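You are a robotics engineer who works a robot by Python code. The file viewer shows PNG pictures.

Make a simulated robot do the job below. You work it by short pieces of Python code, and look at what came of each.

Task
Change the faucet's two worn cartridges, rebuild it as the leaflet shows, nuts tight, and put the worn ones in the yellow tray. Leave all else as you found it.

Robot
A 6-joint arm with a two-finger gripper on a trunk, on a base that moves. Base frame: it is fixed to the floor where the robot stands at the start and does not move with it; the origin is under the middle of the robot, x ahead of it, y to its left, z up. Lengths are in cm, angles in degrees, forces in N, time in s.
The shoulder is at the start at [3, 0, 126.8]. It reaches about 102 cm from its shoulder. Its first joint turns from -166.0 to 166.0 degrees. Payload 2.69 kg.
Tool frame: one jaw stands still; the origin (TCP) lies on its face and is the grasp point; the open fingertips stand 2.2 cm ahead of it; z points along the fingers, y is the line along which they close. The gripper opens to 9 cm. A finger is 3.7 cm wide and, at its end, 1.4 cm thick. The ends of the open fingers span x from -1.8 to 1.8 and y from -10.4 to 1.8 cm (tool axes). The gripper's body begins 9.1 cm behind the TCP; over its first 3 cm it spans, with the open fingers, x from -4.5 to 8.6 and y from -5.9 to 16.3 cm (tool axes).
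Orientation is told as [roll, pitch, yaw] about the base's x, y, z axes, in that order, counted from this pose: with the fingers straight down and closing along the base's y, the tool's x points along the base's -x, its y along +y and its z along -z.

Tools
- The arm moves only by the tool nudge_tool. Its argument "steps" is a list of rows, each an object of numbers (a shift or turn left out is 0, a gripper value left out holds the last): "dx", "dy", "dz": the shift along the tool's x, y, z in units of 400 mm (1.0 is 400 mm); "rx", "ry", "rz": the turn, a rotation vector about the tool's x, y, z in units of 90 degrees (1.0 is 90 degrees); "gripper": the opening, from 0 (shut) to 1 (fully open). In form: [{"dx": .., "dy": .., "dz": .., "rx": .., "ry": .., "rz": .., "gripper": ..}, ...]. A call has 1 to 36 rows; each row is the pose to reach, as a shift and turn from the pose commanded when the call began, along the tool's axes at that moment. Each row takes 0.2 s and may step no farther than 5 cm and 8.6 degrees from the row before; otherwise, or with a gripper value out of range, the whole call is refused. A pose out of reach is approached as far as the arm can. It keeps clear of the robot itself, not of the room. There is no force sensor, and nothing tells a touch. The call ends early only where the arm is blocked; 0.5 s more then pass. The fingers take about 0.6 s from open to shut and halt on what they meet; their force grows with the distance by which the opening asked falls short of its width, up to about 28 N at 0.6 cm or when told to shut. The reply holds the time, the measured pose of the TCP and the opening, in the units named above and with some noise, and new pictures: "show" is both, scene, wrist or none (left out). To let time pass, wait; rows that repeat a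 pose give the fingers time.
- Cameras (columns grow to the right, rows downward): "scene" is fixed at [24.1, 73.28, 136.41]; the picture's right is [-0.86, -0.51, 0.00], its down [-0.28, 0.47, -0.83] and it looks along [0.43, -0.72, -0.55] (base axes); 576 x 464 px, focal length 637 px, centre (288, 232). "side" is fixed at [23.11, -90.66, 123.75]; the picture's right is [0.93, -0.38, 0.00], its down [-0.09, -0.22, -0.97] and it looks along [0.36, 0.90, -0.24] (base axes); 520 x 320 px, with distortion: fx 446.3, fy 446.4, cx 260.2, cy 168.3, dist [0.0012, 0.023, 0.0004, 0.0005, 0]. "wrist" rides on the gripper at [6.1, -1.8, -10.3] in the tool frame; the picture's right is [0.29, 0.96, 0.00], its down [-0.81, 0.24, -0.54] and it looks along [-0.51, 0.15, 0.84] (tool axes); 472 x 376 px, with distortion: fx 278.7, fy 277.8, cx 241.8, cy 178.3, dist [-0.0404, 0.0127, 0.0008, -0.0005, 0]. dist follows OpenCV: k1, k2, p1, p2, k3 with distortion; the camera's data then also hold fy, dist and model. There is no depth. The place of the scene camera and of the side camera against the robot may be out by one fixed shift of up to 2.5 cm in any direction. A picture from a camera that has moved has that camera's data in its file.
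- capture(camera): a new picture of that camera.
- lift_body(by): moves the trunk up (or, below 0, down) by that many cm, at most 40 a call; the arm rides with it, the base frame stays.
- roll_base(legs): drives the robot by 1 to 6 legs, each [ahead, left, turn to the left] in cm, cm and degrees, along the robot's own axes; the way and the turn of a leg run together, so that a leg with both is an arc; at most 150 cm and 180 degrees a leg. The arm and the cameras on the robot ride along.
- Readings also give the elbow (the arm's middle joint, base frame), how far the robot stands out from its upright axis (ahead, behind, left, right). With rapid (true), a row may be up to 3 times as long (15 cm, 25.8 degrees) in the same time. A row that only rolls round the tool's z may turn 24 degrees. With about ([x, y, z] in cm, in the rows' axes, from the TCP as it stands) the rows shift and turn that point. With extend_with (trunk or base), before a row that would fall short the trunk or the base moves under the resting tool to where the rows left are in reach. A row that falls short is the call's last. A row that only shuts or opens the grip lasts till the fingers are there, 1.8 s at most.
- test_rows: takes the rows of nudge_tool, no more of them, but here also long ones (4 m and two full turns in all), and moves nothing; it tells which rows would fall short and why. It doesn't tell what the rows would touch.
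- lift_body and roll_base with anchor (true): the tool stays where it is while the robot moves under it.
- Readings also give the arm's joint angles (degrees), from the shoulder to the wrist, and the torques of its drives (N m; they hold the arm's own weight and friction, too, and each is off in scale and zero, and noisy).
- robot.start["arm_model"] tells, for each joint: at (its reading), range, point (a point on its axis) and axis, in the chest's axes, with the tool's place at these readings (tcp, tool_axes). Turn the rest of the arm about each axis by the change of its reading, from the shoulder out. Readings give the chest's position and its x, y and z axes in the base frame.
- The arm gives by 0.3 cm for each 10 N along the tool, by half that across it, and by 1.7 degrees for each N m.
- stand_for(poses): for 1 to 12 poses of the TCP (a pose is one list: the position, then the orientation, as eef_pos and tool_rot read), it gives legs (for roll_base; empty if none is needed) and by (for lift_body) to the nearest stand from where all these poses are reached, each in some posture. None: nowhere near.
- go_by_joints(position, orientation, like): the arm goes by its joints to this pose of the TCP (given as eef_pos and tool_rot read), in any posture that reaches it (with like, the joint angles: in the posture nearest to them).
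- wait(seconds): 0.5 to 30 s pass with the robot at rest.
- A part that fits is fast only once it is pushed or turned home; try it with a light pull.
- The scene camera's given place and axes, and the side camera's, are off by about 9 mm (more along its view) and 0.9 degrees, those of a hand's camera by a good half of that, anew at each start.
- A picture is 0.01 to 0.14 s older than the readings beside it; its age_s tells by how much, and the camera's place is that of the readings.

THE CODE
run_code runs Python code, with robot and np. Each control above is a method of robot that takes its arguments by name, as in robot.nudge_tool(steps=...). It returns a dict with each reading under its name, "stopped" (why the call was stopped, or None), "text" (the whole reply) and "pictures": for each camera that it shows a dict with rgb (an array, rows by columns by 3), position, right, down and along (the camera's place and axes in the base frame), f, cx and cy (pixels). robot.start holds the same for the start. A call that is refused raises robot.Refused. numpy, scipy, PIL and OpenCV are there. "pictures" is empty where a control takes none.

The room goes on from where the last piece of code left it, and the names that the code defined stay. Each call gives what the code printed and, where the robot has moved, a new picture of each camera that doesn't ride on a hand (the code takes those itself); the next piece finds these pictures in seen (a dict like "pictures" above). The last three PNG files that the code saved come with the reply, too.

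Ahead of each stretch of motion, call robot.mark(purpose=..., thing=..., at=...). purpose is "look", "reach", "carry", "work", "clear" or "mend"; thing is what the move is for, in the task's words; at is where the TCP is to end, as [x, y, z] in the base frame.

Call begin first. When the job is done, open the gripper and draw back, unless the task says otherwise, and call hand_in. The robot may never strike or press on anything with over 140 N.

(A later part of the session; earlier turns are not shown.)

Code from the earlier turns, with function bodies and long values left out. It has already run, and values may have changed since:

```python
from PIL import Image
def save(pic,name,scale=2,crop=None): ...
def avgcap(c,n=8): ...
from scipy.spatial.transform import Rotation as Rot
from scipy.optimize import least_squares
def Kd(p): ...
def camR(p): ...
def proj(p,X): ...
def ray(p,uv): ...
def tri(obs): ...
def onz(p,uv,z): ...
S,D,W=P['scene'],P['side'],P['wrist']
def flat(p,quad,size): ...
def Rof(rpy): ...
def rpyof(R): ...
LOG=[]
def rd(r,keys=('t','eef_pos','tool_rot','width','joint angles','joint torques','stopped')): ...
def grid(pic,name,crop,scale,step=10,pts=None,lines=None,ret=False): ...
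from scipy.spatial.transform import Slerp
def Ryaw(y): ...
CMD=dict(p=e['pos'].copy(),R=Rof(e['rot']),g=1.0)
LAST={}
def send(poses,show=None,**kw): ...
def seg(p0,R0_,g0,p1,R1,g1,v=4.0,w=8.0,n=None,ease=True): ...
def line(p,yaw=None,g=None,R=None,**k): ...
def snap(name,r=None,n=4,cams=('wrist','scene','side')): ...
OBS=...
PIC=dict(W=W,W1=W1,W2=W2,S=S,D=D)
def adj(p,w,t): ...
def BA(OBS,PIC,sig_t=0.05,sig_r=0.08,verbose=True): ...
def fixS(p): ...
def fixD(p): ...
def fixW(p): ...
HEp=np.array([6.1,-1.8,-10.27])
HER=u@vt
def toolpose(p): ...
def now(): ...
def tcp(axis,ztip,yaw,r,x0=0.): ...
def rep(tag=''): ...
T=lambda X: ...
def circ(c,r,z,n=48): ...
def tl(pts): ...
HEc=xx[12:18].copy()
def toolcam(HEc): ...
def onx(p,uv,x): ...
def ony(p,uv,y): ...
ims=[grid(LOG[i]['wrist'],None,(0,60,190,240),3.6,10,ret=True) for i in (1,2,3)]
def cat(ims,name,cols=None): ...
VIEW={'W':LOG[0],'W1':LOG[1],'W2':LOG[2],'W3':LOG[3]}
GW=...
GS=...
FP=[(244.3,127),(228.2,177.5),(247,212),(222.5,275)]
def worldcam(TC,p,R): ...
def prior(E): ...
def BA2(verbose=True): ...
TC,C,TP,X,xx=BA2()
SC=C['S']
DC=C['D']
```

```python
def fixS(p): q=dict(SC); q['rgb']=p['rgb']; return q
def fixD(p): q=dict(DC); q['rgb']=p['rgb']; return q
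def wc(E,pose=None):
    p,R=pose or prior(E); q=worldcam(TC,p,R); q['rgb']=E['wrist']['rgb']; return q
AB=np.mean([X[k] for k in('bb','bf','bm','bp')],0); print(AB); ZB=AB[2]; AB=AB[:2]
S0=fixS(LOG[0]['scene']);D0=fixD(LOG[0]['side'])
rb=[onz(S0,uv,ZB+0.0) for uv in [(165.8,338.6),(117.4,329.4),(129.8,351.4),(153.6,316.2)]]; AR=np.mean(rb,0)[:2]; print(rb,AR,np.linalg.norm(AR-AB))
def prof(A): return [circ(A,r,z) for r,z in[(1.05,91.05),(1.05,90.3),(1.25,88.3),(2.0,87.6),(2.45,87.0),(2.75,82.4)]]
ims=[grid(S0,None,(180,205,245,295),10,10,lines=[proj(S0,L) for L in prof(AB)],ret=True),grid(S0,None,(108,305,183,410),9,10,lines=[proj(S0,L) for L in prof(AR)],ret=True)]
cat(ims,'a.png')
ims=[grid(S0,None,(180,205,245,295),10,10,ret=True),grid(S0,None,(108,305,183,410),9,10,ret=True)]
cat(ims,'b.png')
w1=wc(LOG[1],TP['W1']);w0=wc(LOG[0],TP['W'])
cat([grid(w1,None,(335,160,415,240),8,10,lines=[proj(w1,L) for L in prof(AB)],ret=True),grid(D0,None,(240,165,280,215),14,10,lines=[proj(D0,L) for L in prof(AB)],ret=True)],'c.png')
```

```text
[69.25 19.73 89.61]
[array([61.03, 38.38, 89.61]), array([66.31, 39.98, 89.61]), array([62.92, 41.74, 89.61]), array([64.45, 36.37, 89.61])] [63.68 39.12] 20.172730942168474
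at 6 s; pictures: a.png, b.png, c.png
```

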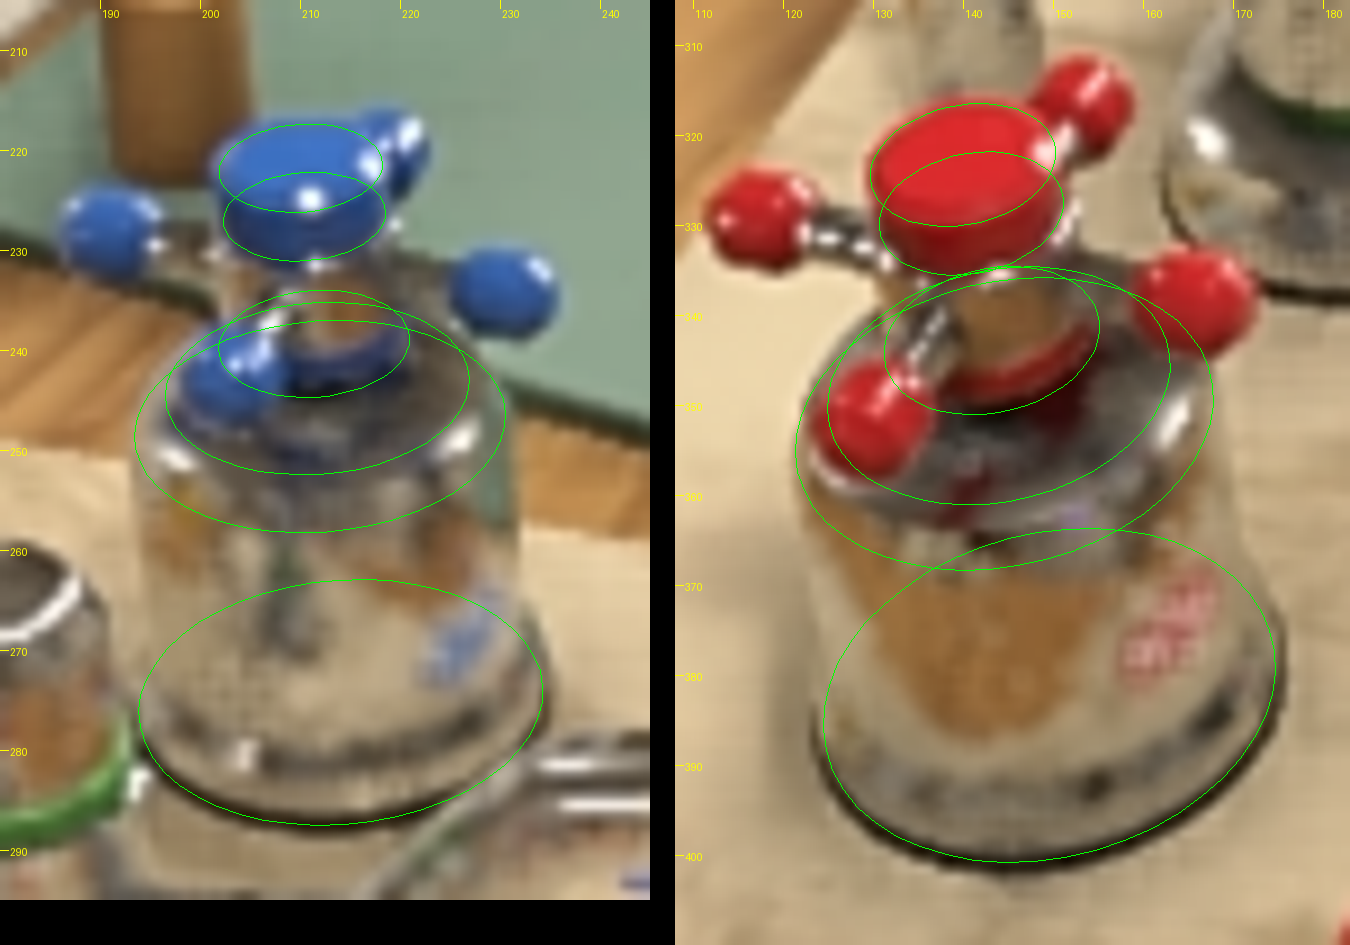

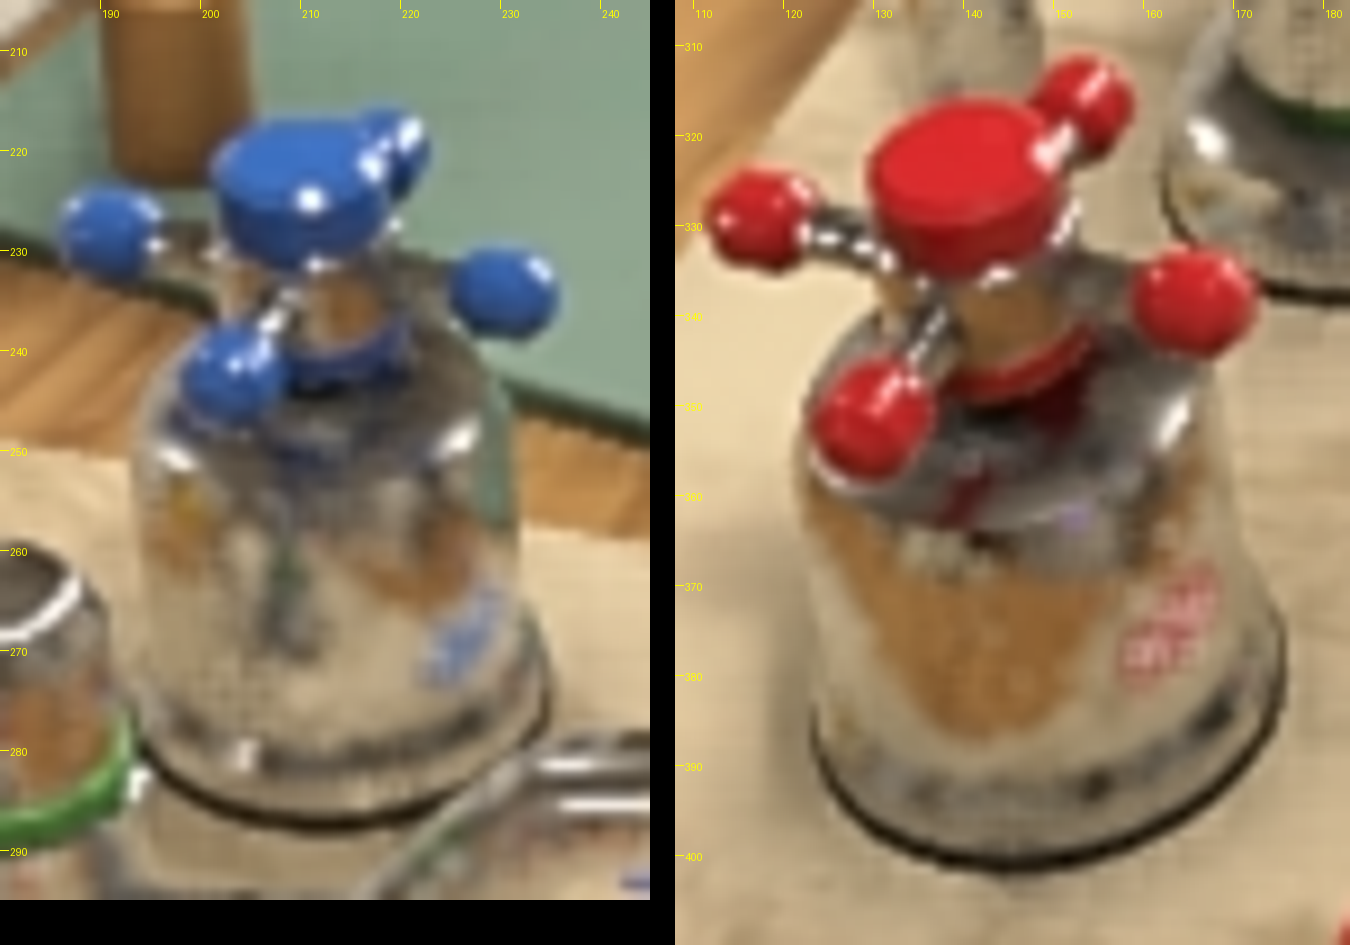

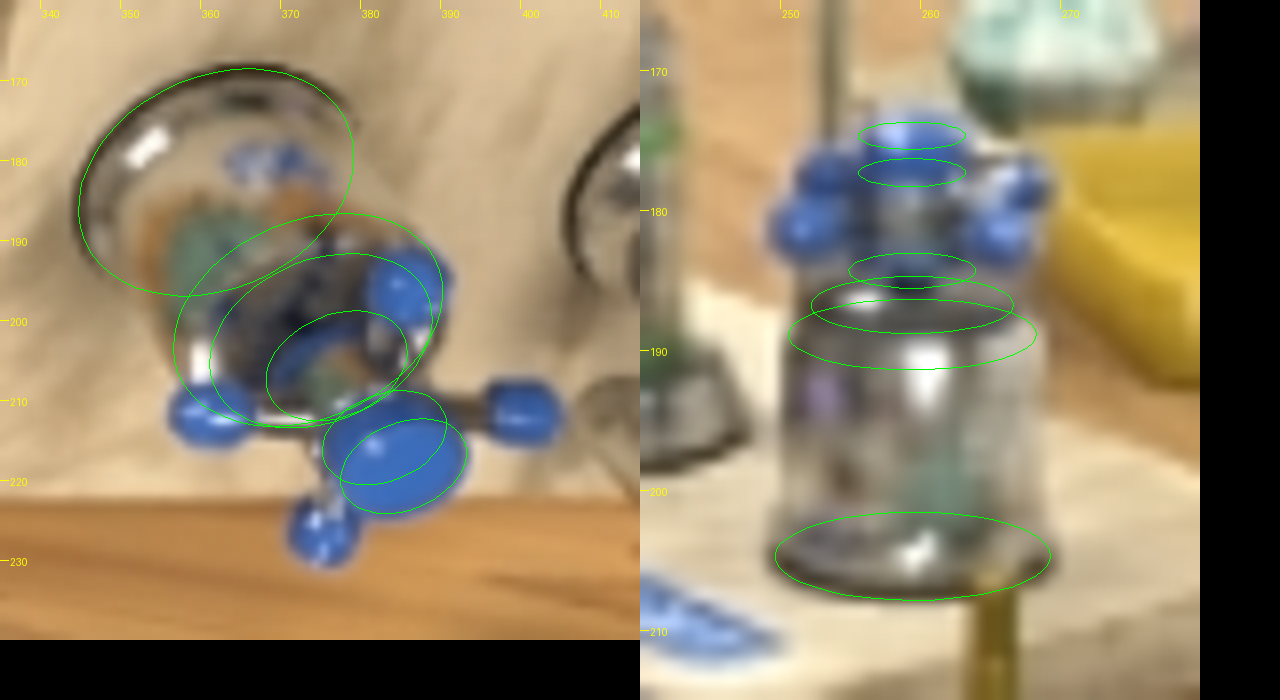

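```python
def pose(axis,ztip,yaw,tilt,d,x0=0.):
    Ry=Ryaw(yaw); R=Ry@Rot.from_euler('x',-tilt,degrees=True).as_matrix()
    tip=np.array([axis[0],axis[1],ztip])+Ry@np.array([-x0,d,0]); return tip-R@np.array([0,0,2.2]),R
OFF=TP['W3'][0]-CMD['p']
def path(wps,v=4.0,w=8.0,hold=0):
    """wps: (p,R,g_cm or None,[dict]) in true coordinates"""
    out=[];p,R,g=CMD['p'],CMD['R'],CMD['g']
    for wp in wps:
        p1=np.array(wp[0])-OFF;R1=wp[1];g1=g if wp[2] is None else wp[2]/9.; k=dict(v=v,w=w); k.update(wp[3] if len(wp)>3 else {})
        out+=seg(p,R,g,p1,R1,g1,**k); p,R,g=p1,R1,g1
    out+=[out[-1]]*hold
    return out
def look(name,crop=(60,0,400,260),sc=3.6,lines=None,scrop=None,ssc=7):
    E=snap(name); p,R=prior(E); print(name,'t',LAST['r']['t'],'tool',p,rpyof(R),'cmd+off',CMD['p']+OFF,rpyof(CMD['R']),'d',p-CMD['p']-OFF,'w',E['width'],'tq',E['tq'])
    w=wc(E); grid(w,'a.png',crop,sc,20,lines=[proj(w,L) for L in (lines or [])])
    s=fixS(E['scene']); c=proj(s,p)[0]; scrop=scrop or (int(c[0])-60,int(c[1])-40,int(c[0])+70,int(c[1])+90)
    grid(s,'b.png',scrop,ssc,10,lines=[proj(s,L) for L in (lines or [])]); return E
YH=16.1-45
robot.mark(purpose='reach',thing='cold handle with its cap',at=list(pose(AB,88.75,YH,8,2.55)[0]))
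send(path([(*pose(AB,91.0,YH,8,2.95),5.6,dict(n=3,ease=False)),(*pose(AB,88.75,YH,8,2.95),5.6,dict(n=3))]))
def balls(A,z,yaw=16.1,R=2.75): return [np.array([A[0]+R*np.cos(a),A[1]+R*np.sin(a),z]) for a in np.radians(yaw+np.arange(4)*90)]
E=look('preH',lines=[circ(b,0.58,b[2]) for b in balls(AB,ZB)]+[circ(AB,1.08,91.1)])
```

```text
preH t 7.3 tool [70.71 22.17 90.82] [  7.89  -0.06 -28.99] cmd+off [70.52 22.04 90.93] [  8.    0.  -28.9] d [ 0.19  0.13 -0.11] w 5.61 tq [-0.05, -33.9, -0.47, -5.79, -0.08, -0.37, -0.23]
at 7 s; pictures: scene, side, a.png, b.png
```

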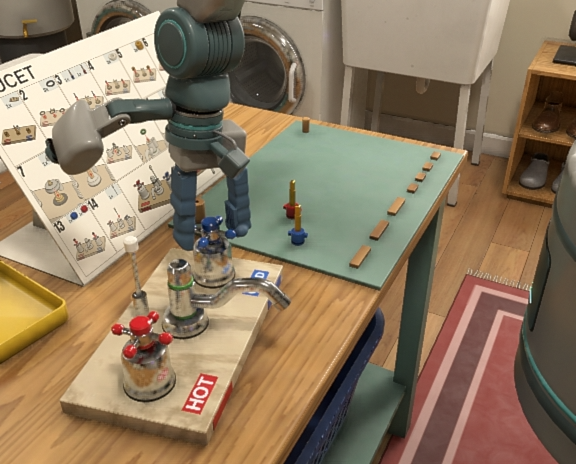

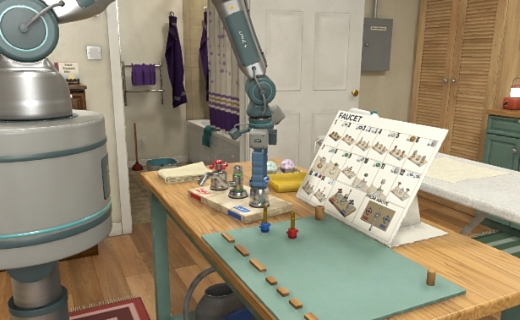

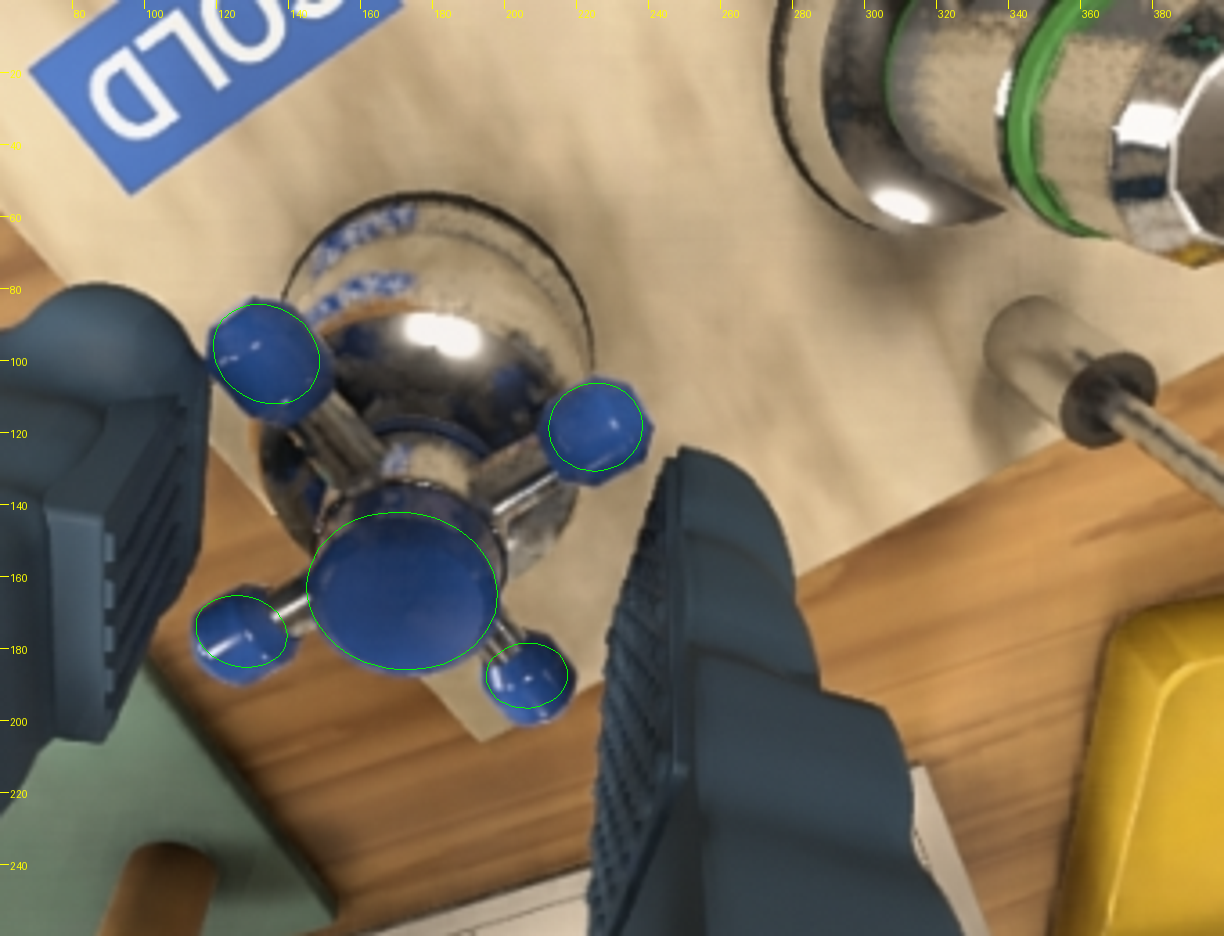

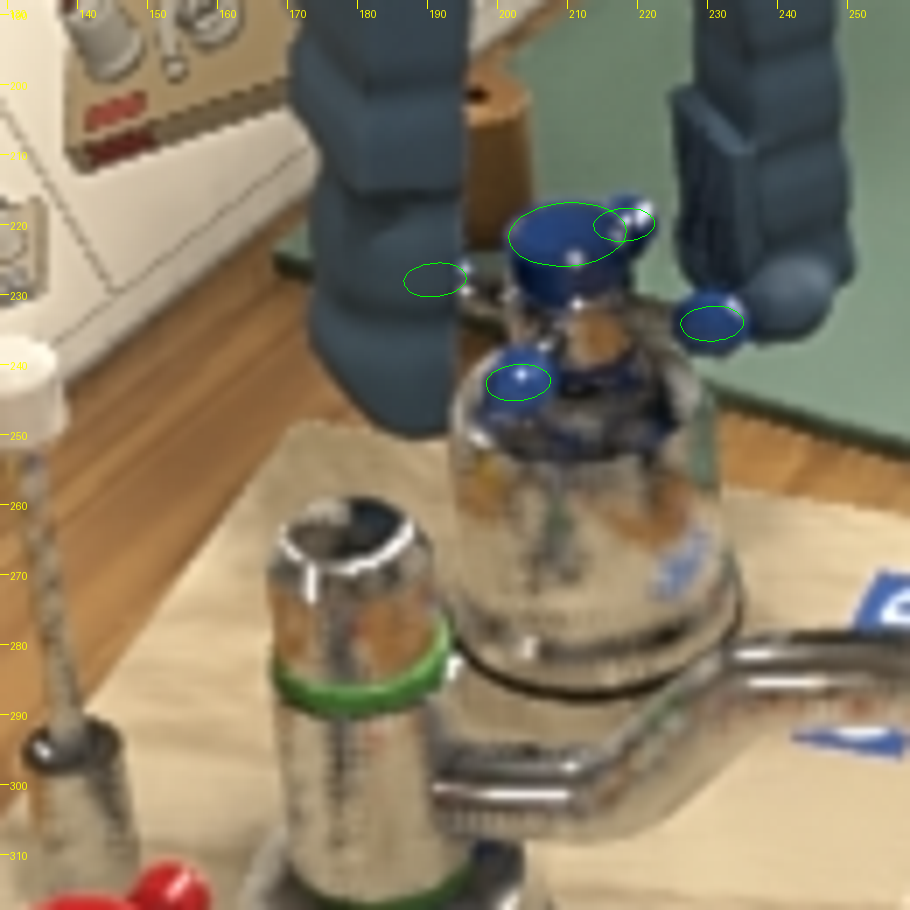

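```python
def pnp(E,pairs,sp=0.5):
    p0,R0_=prior(E); Xs=np.array([a for a,b in pairs]); uv=np.array([b for a,b in pairs])
    def un(x): return p0+x[3:],Rot.from_rotvec(x[:3],degrees=True).as_matrix()@R0_
    s=least_squares(lambda x:np.r_[((proj(worldcam(TC,*un(x)),Xs)-uv)/sp).ravel(),x[:3]/0.17,x[3:]/0.08],np.zeros(6),loss='soft_l1')
    print('pnp',s.x,'res',np.round(s.fun[:-6]*sp,1)); return un(s.x)
c=lambda u,v:(60+u/3.6,v/3.6)
OBS['W4']=dict(A=c(27,70),Dd=c(131,196),C=c(403,6),bf=c(269,359),bp=c(596,431),bm=c(244,635),bb=c(529,678),BR=c(481,742)); VIEW['W4']=E; PIC['W4']=E['wrist']
TC,C,TP,X,xx=BA2(); SC=C['S'];DC=C['D']
AB3=np.mean([X[k] for k in('bb','bf','bm','bp')],0); print(AB3); AB=AB3[:2]; ZB=AB3[2]
def rel(p,R,A):
    yaw=rpyof(R)[2]; tip=p+R@np.array([0,0,2.2]); v=Ryaw(yaw).T@(tip-np.array([A[0],A[1],0])); return dict(x0=round(-v[0],2),d=round(v[1],2),ztip=round(tip[2],2),rpy=rpyof(R))
print(rel(*TP['W4'],AB)); OFF=TP['W4'][0]-CMD['p']; print(OFF)
```

```text
cost 65.4000166765081 337 S [ 0.23  0.23  0.4  -0.94  0.63  0.33] D [ 0.05 -0.02 -0.06  1.55  1.18  1.45] 
HE [ 0.02 -0.13 -0.27  0.23  0.03 -0.62] [0.2  0.15 0.19 0.03 0.08 0.12] [  6.46  -1.67 -10.81] 
grip [ 1.49 -4.41  2.16  1.34 -7.42 -3.2  -5.57 -2.61 -3.9  -2.64]
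W [-0.22 -0.01 -0.06  0.    0.   -0.01] [ 44.75 -18.51 108.95] [-0.07 -0.12  0.01]
W1 [ 0.13 -0.09 -0.06  0.    0.01  0.04] [ 57.65  -4.38 108.7 ] [ 0.17  0.02 -0.14]
W2 [ 0.18 -0.06  0.35 -0.06  0.03  0.01] [ 65.45  12.76 102.17] [ -0.1   -0.11 -14.86]
W3 [-0.06 -0.02 -0.04  0.06 -0.04 -0.02] [69.73 20.26 94.66] [  0.06  -0.09 -28.94]
W4 [ 0.04  0.24  0.01 -0.01 -0.01 -0.02] [70.7  22.17 90.81] [  7.81   0.18 -28.99]
[[ 0.25  0.22]
 [ 0.6  -1.3 ]
 [ 0.26 -0.18]
 [-0.32  0.14]]
[69.26 19.72 89.61]
{'x0': np.float64(0.07), 'd': np.float64(3.13), 'ztip': np.float64(88.63), 'rpy': array([  7.81,   0.18, -28.99])}
[-0.16  0.13 -0.17]
at 7 s; pictures: none, as the robot has not moved
```

```python
pH,RH=pose(AB,88.75,YH,8,2.55)
send(path([(pH,RH,5.0,dict(n=2)),(pH,RH,3.2,dict(n=1))],hold=1))
E=look('gripH',lines=[circ(b,0.63,b[2]) for b in balls(AB,ZB)]+[circ(AB,1.08,91.1),circ(AB,2.85,82.35)]); print(rel(*prior(E),AB))
```

```text
gripH t 8.7 tool [70.4  21.61 90.93] [  7.84   0.02 -29.02] cmd+off [70.35 21.69 90.93] [  8.    0.  -28.9] d [ 0.05 -0.08  0.  ] w 4.31 tq [-0.2, -32.45, -0.01, -6.32, -0.04, -0.43, -0.21]
{'x0': np.float64(0.07), 'd': np.float64(2.5), 'ztip': np.float64(88.75), 'rpy': array([  7.84,   0.02, -29.02])}
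at 9 s; pictures: scene, side, a.png, b.png
```

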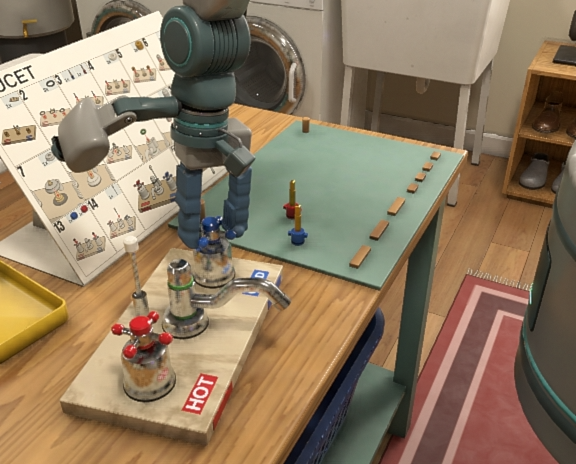

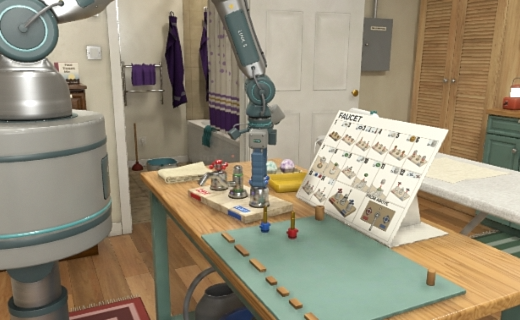

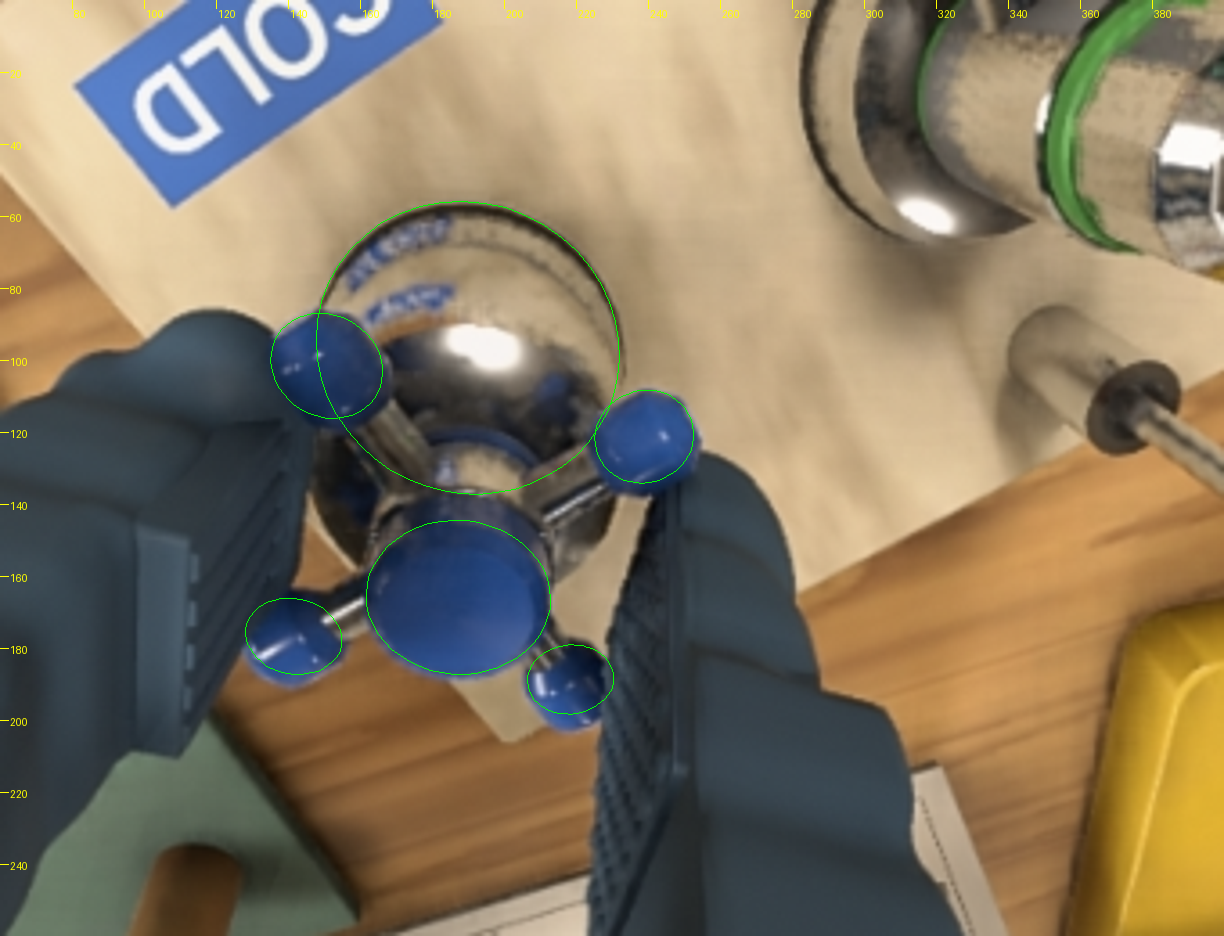

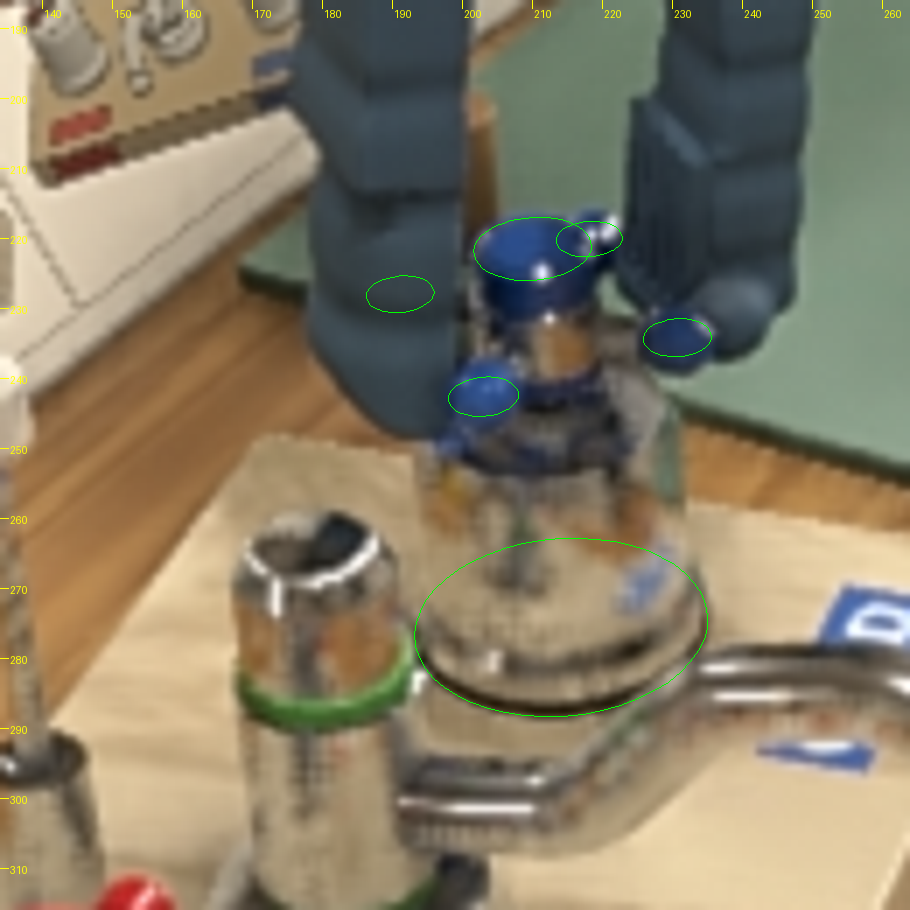

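```python
GH=E
robot.mark(purpose='work',thing='cold handle with its cap',at=list(pH+[0,0,2.8]))
send(path([(pH+[0,0,0.8],RH,None,dict(n=4,ease=False))]))
E=look('pullH',lines=[circ(b,0.63,b[2]) for b in balls(AB,ZB)]+[circ(AB,1.08,91.1),circ(AB,2.85,82.35)]); print(rel(*prior(E),AB))
```

```text
pullH t 10.1 tool [70.41 21.61 91.76] [  8.01  -0.02 -29.  ] cmd+off [70.35 21.69 91.73] [  8.    0.  -28.9] d [ 0.06 -0.08  0.03] w 4.31 tq [-1.74, -34.73, -0.95, -6.33, 0.11, -0.45, -0.3]
{'x0': np.float64(0.09), 'd': np.float64(2.51), 'ztip': np.float64(89.58), 'rpy': array([  8.01,  -0.02, -29.  ])}
at 10 s; pictures: scene, side, a.png, b.png
```

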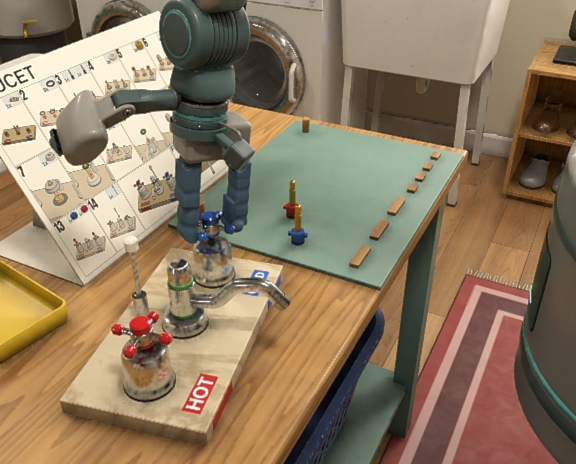

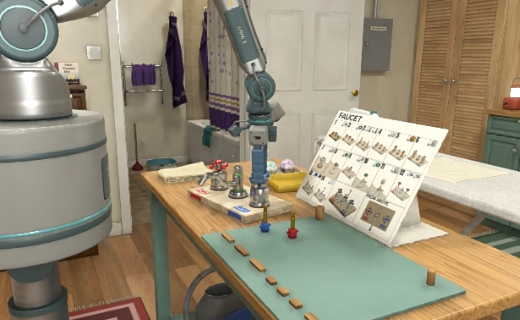

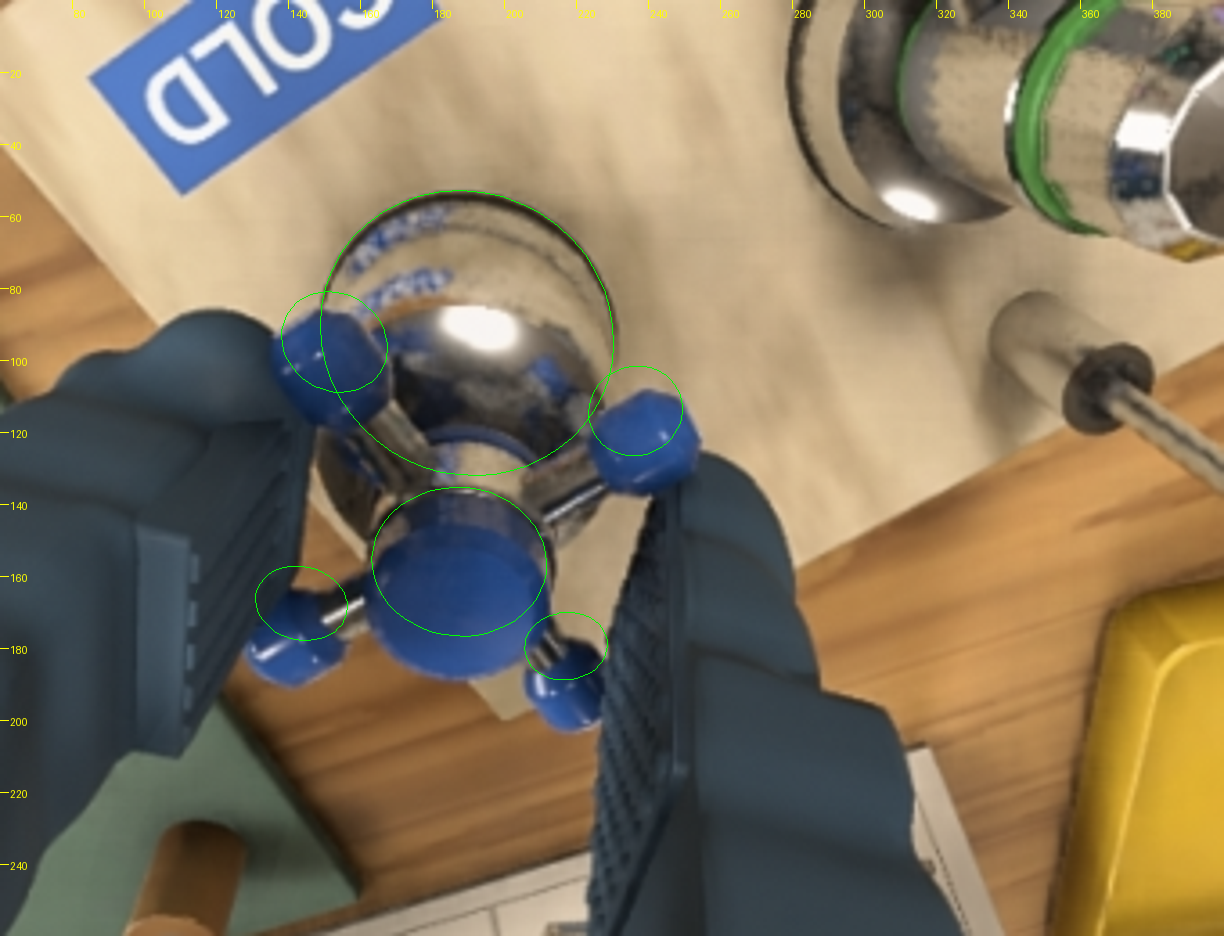

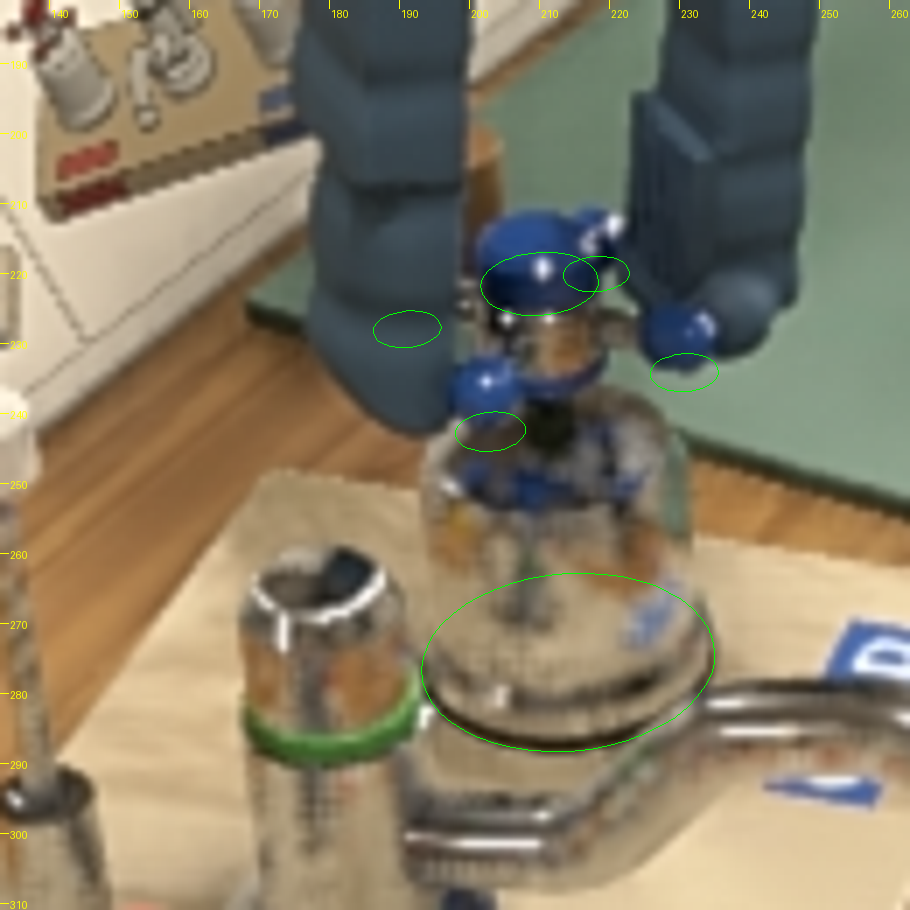

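```python
def fly(p1,R1,g1=None,zc=None,up=0.,down=0.,via=None,vmax=4.4,v0=0.5,v1=0.4,acc=1.3,start=None,gspan=(0.1,0.8),wmax=8.0):
    """true coords; straight up `up`, rounded corners at height zc, straight down `down`"""
    p0,R0_,g0=start or (CMD['p'],CMD['R'],CMD['g']); p1=np.array(p1,float)-OFF; g1=g0 if g1 is None else g1/9.
    zc=max(p0[2],p1[2]) if zc is None else zc-OFF[2]
    K=[p0,np.r_[p0[:2],max(zc,p0[2])]]+[np.array(q,float)-OFF for q in (via or [])]+[np.r_[p1[:2],max(zc,p1[2])],p1]
    K=[K[0]]+[b for a,b in zip(K[:-1],K[1:]) if np.linalg.norm(a-b)>1e-3]
    pts=[K[0]]
    for i in range(1,len(K)-1):
        a,b,c=K[i-1],K[i],K[i+1]; la=np.linalg.norm(b-a); lc=np.linalg.norm(c-b)
        ra=max(la-up,0) if i==1 else la/2; rc=max(lc-down,0) if i==len(K)-2 else lc/2
        ra,rc=min(ra,2.2*rc+1,12),min(rc,2.2*ra+1,12)
        A=b+(a-b)*ra/la; B=b+(c-b)*rc/lc
        for t in np.linspace(0,1,25): pts.append((1-t)**2*A+2*t*(1-t)*b+t*t*B)
    pts.append(K[-1]); pts=np.array(pts); s=np.r_[0,np.cumsum(np.linalg.norm(np.diff(pts,axis=0),axis=1)+1e-9)]; L=s[-1]
    ss=np.linspace(0,L,600); ang=np.degrees(Rot.from_matrix(R0_.T@R1).magnitude()); sl=Slerp([0,1],Rot.from_matrix([R0_,R1]))
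    fr=np.clip((ss-up)/max(L-up-down,1e-6),0,1); fr=0.6*fr+0.4*(3*fr**2-2*fr**3)
    vv=np.minimum(vmax,np.minimum(np.sqrt(v0**2+2*acc*ss*np.where(ss<up,0.25,1)),np.sqrt(v1**2+2*acc*(L-ss)*np.where(L-ss<down,0.25,0.8))))
    dt=np.maximum(np.diff(ss)/vv[1:],np.diff(fr)*ang/wmax); tt=np.r_[0,np.cumsum(dt)]; n=int(np.ceil(tt[-1])); out=[]
    for k in range(1,n+1):
        sk=np.interp(tt[-1]*k/n,tt,ss); f=float(np.interp(sk,ss,fr)); gf=np.clip((f-gspan[0])/(gspan[1]-gspan[0]),0,1)
        out.append((np.array([np.interp(sk,s,pts[:,j]) for j in range(3)]),sl(min(f,1)).as_matrix(),g0+(g1-g0)*gf))
    return out
ZM=80.66
H1=np.array([77.,-4.]); H2=np.array([78.,-16.])
pp,RR=pose(H1,ZM+0.3+0.25,YH,8,2.5)
robot.mark(purpose='carry',thing='cold handle with its cap',at=list(pp-[0,0,0.25]))
rows=fly(pp,RR,zc=95.5,up=1.6,down=2.5); print(len(rows)); send(rows)
E=look('H1above',lines=[circ(H1,1.22,ZM)],crop=(0,0,472,376),sc=2.8); print(rel(*prior(E),H1))
s=fixS(E['scene']); grid(s,'c.png',(180,205,245,295),10,10)
```

```text
13
H1above t 13.8 tool [78.21 -2.09 83.39] [  8.03  -0.04 -29.  ] cmd+off [78.06 -2.08 83.39] [  8.    0.  -28.9] d [ 0.15 -0.01 -0.  ] w 4.31 tq [-0.88, -39.68, -0.4, -7.43, 0.09, -0.24, -0.25]
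{'x0': np.float64(0.14), 'd': np.float64(2.56), 'ztip': np.float64(81.21), 'rpy': array([  8.03,  -0.04, -29.  ])}
at 14 s; pictures: scene, side, a.png, b.png, c.png
```

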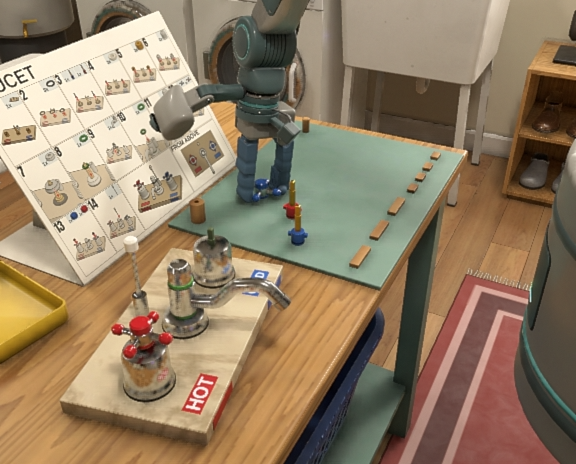

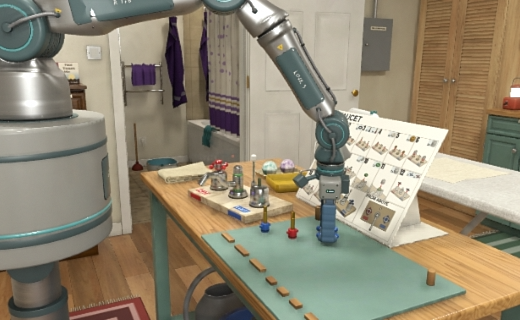

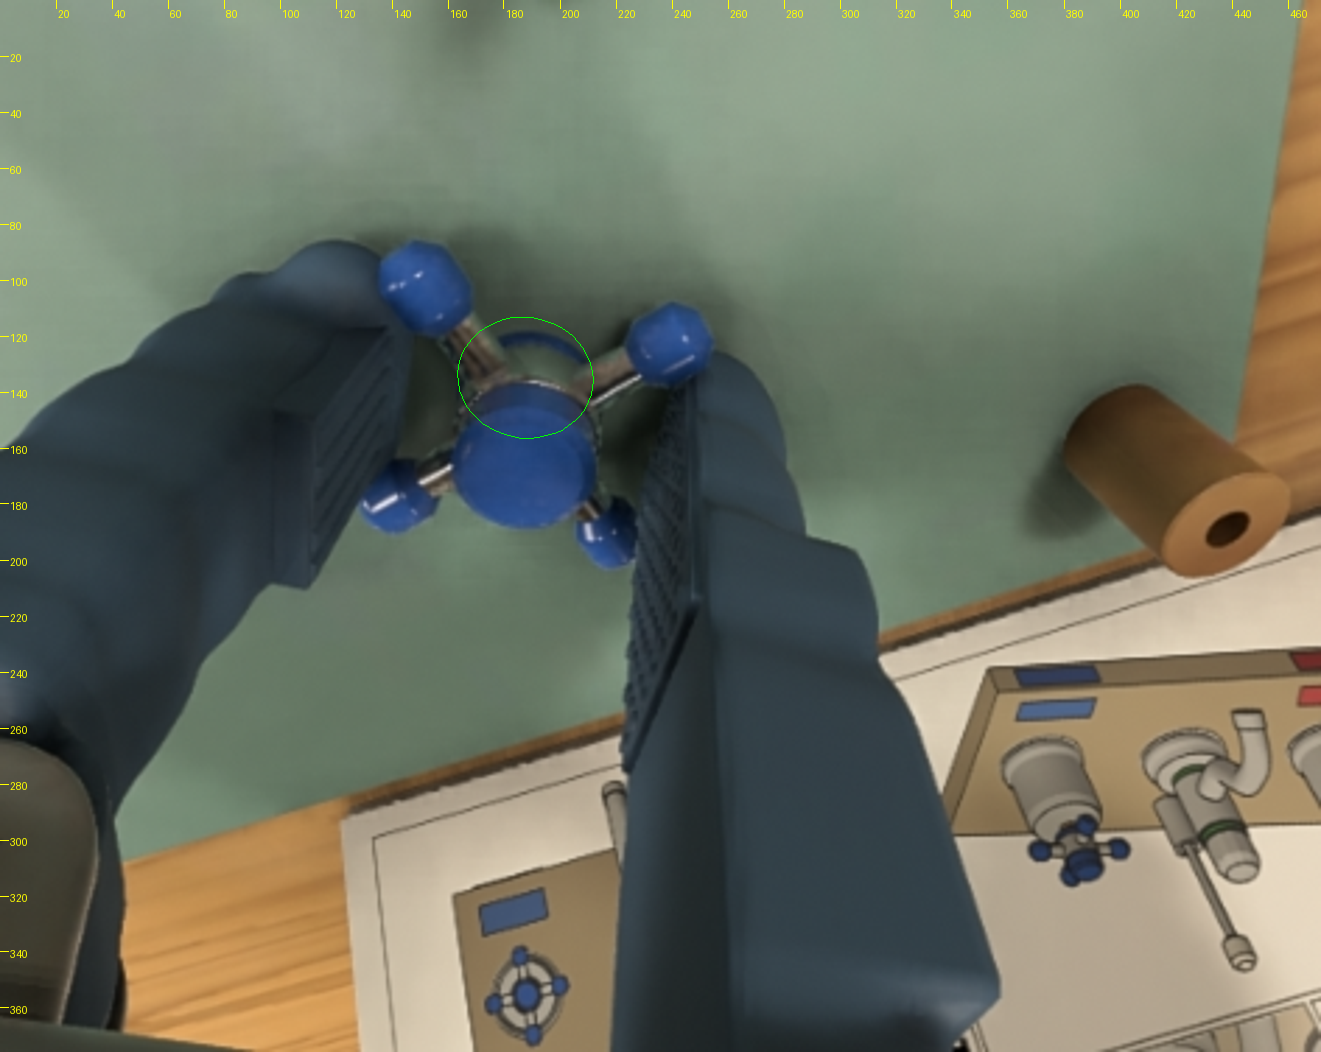

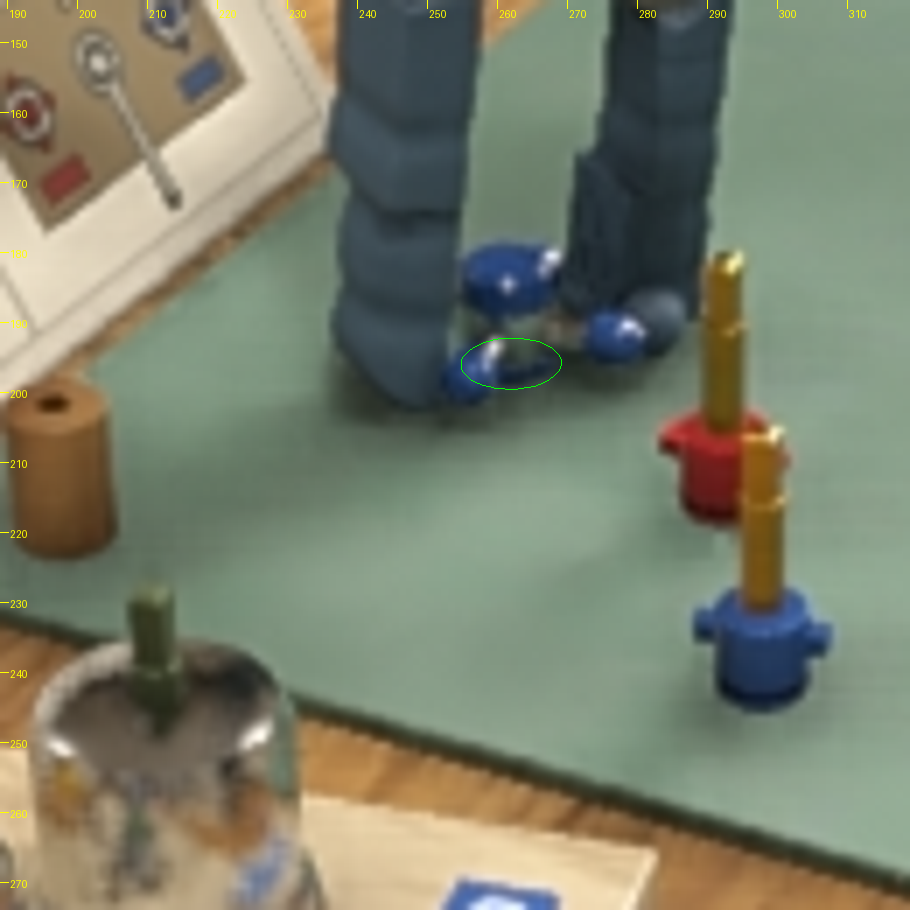

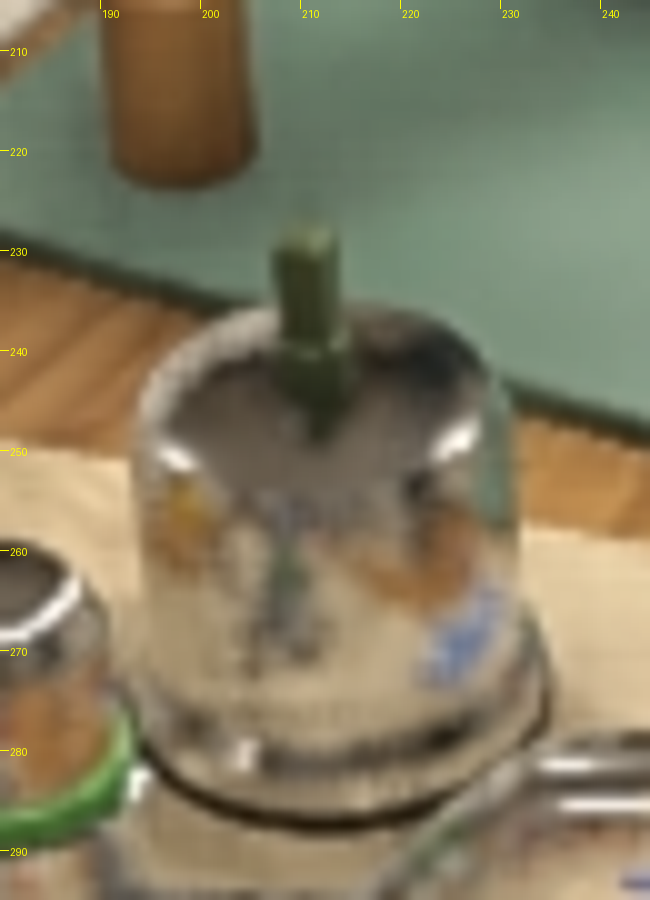

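```python
send(path([(pp-[0,0,0.33],RR,None,dict(n=2))]))
E=look('H1down',lines=[circ(H1,1.22,ZM)],crop=(60,40,340,240),sc=4); print(rel(*prior(E),H1))
PLACE={'H1':dict(E=E,cmd=(CMD['p'].copy(),CMD['R'].copy()))}
```

```text
H1down t 14.6 tool [78.15 -2.08 83.18] [  7.88   0.11 -29.05] cmd+off [78.06 -2.08 83.06] [  8.    0.  -28.9] d [0.09 0.   0.12] w 4.31 tq [-0.31, -36.62, 0.25, -6.97, 0.04, -0.28, -0.24]
{'x0': np.float64(0.07), 'd': np.float64(2.54), 'ztip': np.float64(81.0), 'rpy': array([  7.88,   0.11, -29.05])}
at 15 s; pictures: scene, side, a.png, b.png
```

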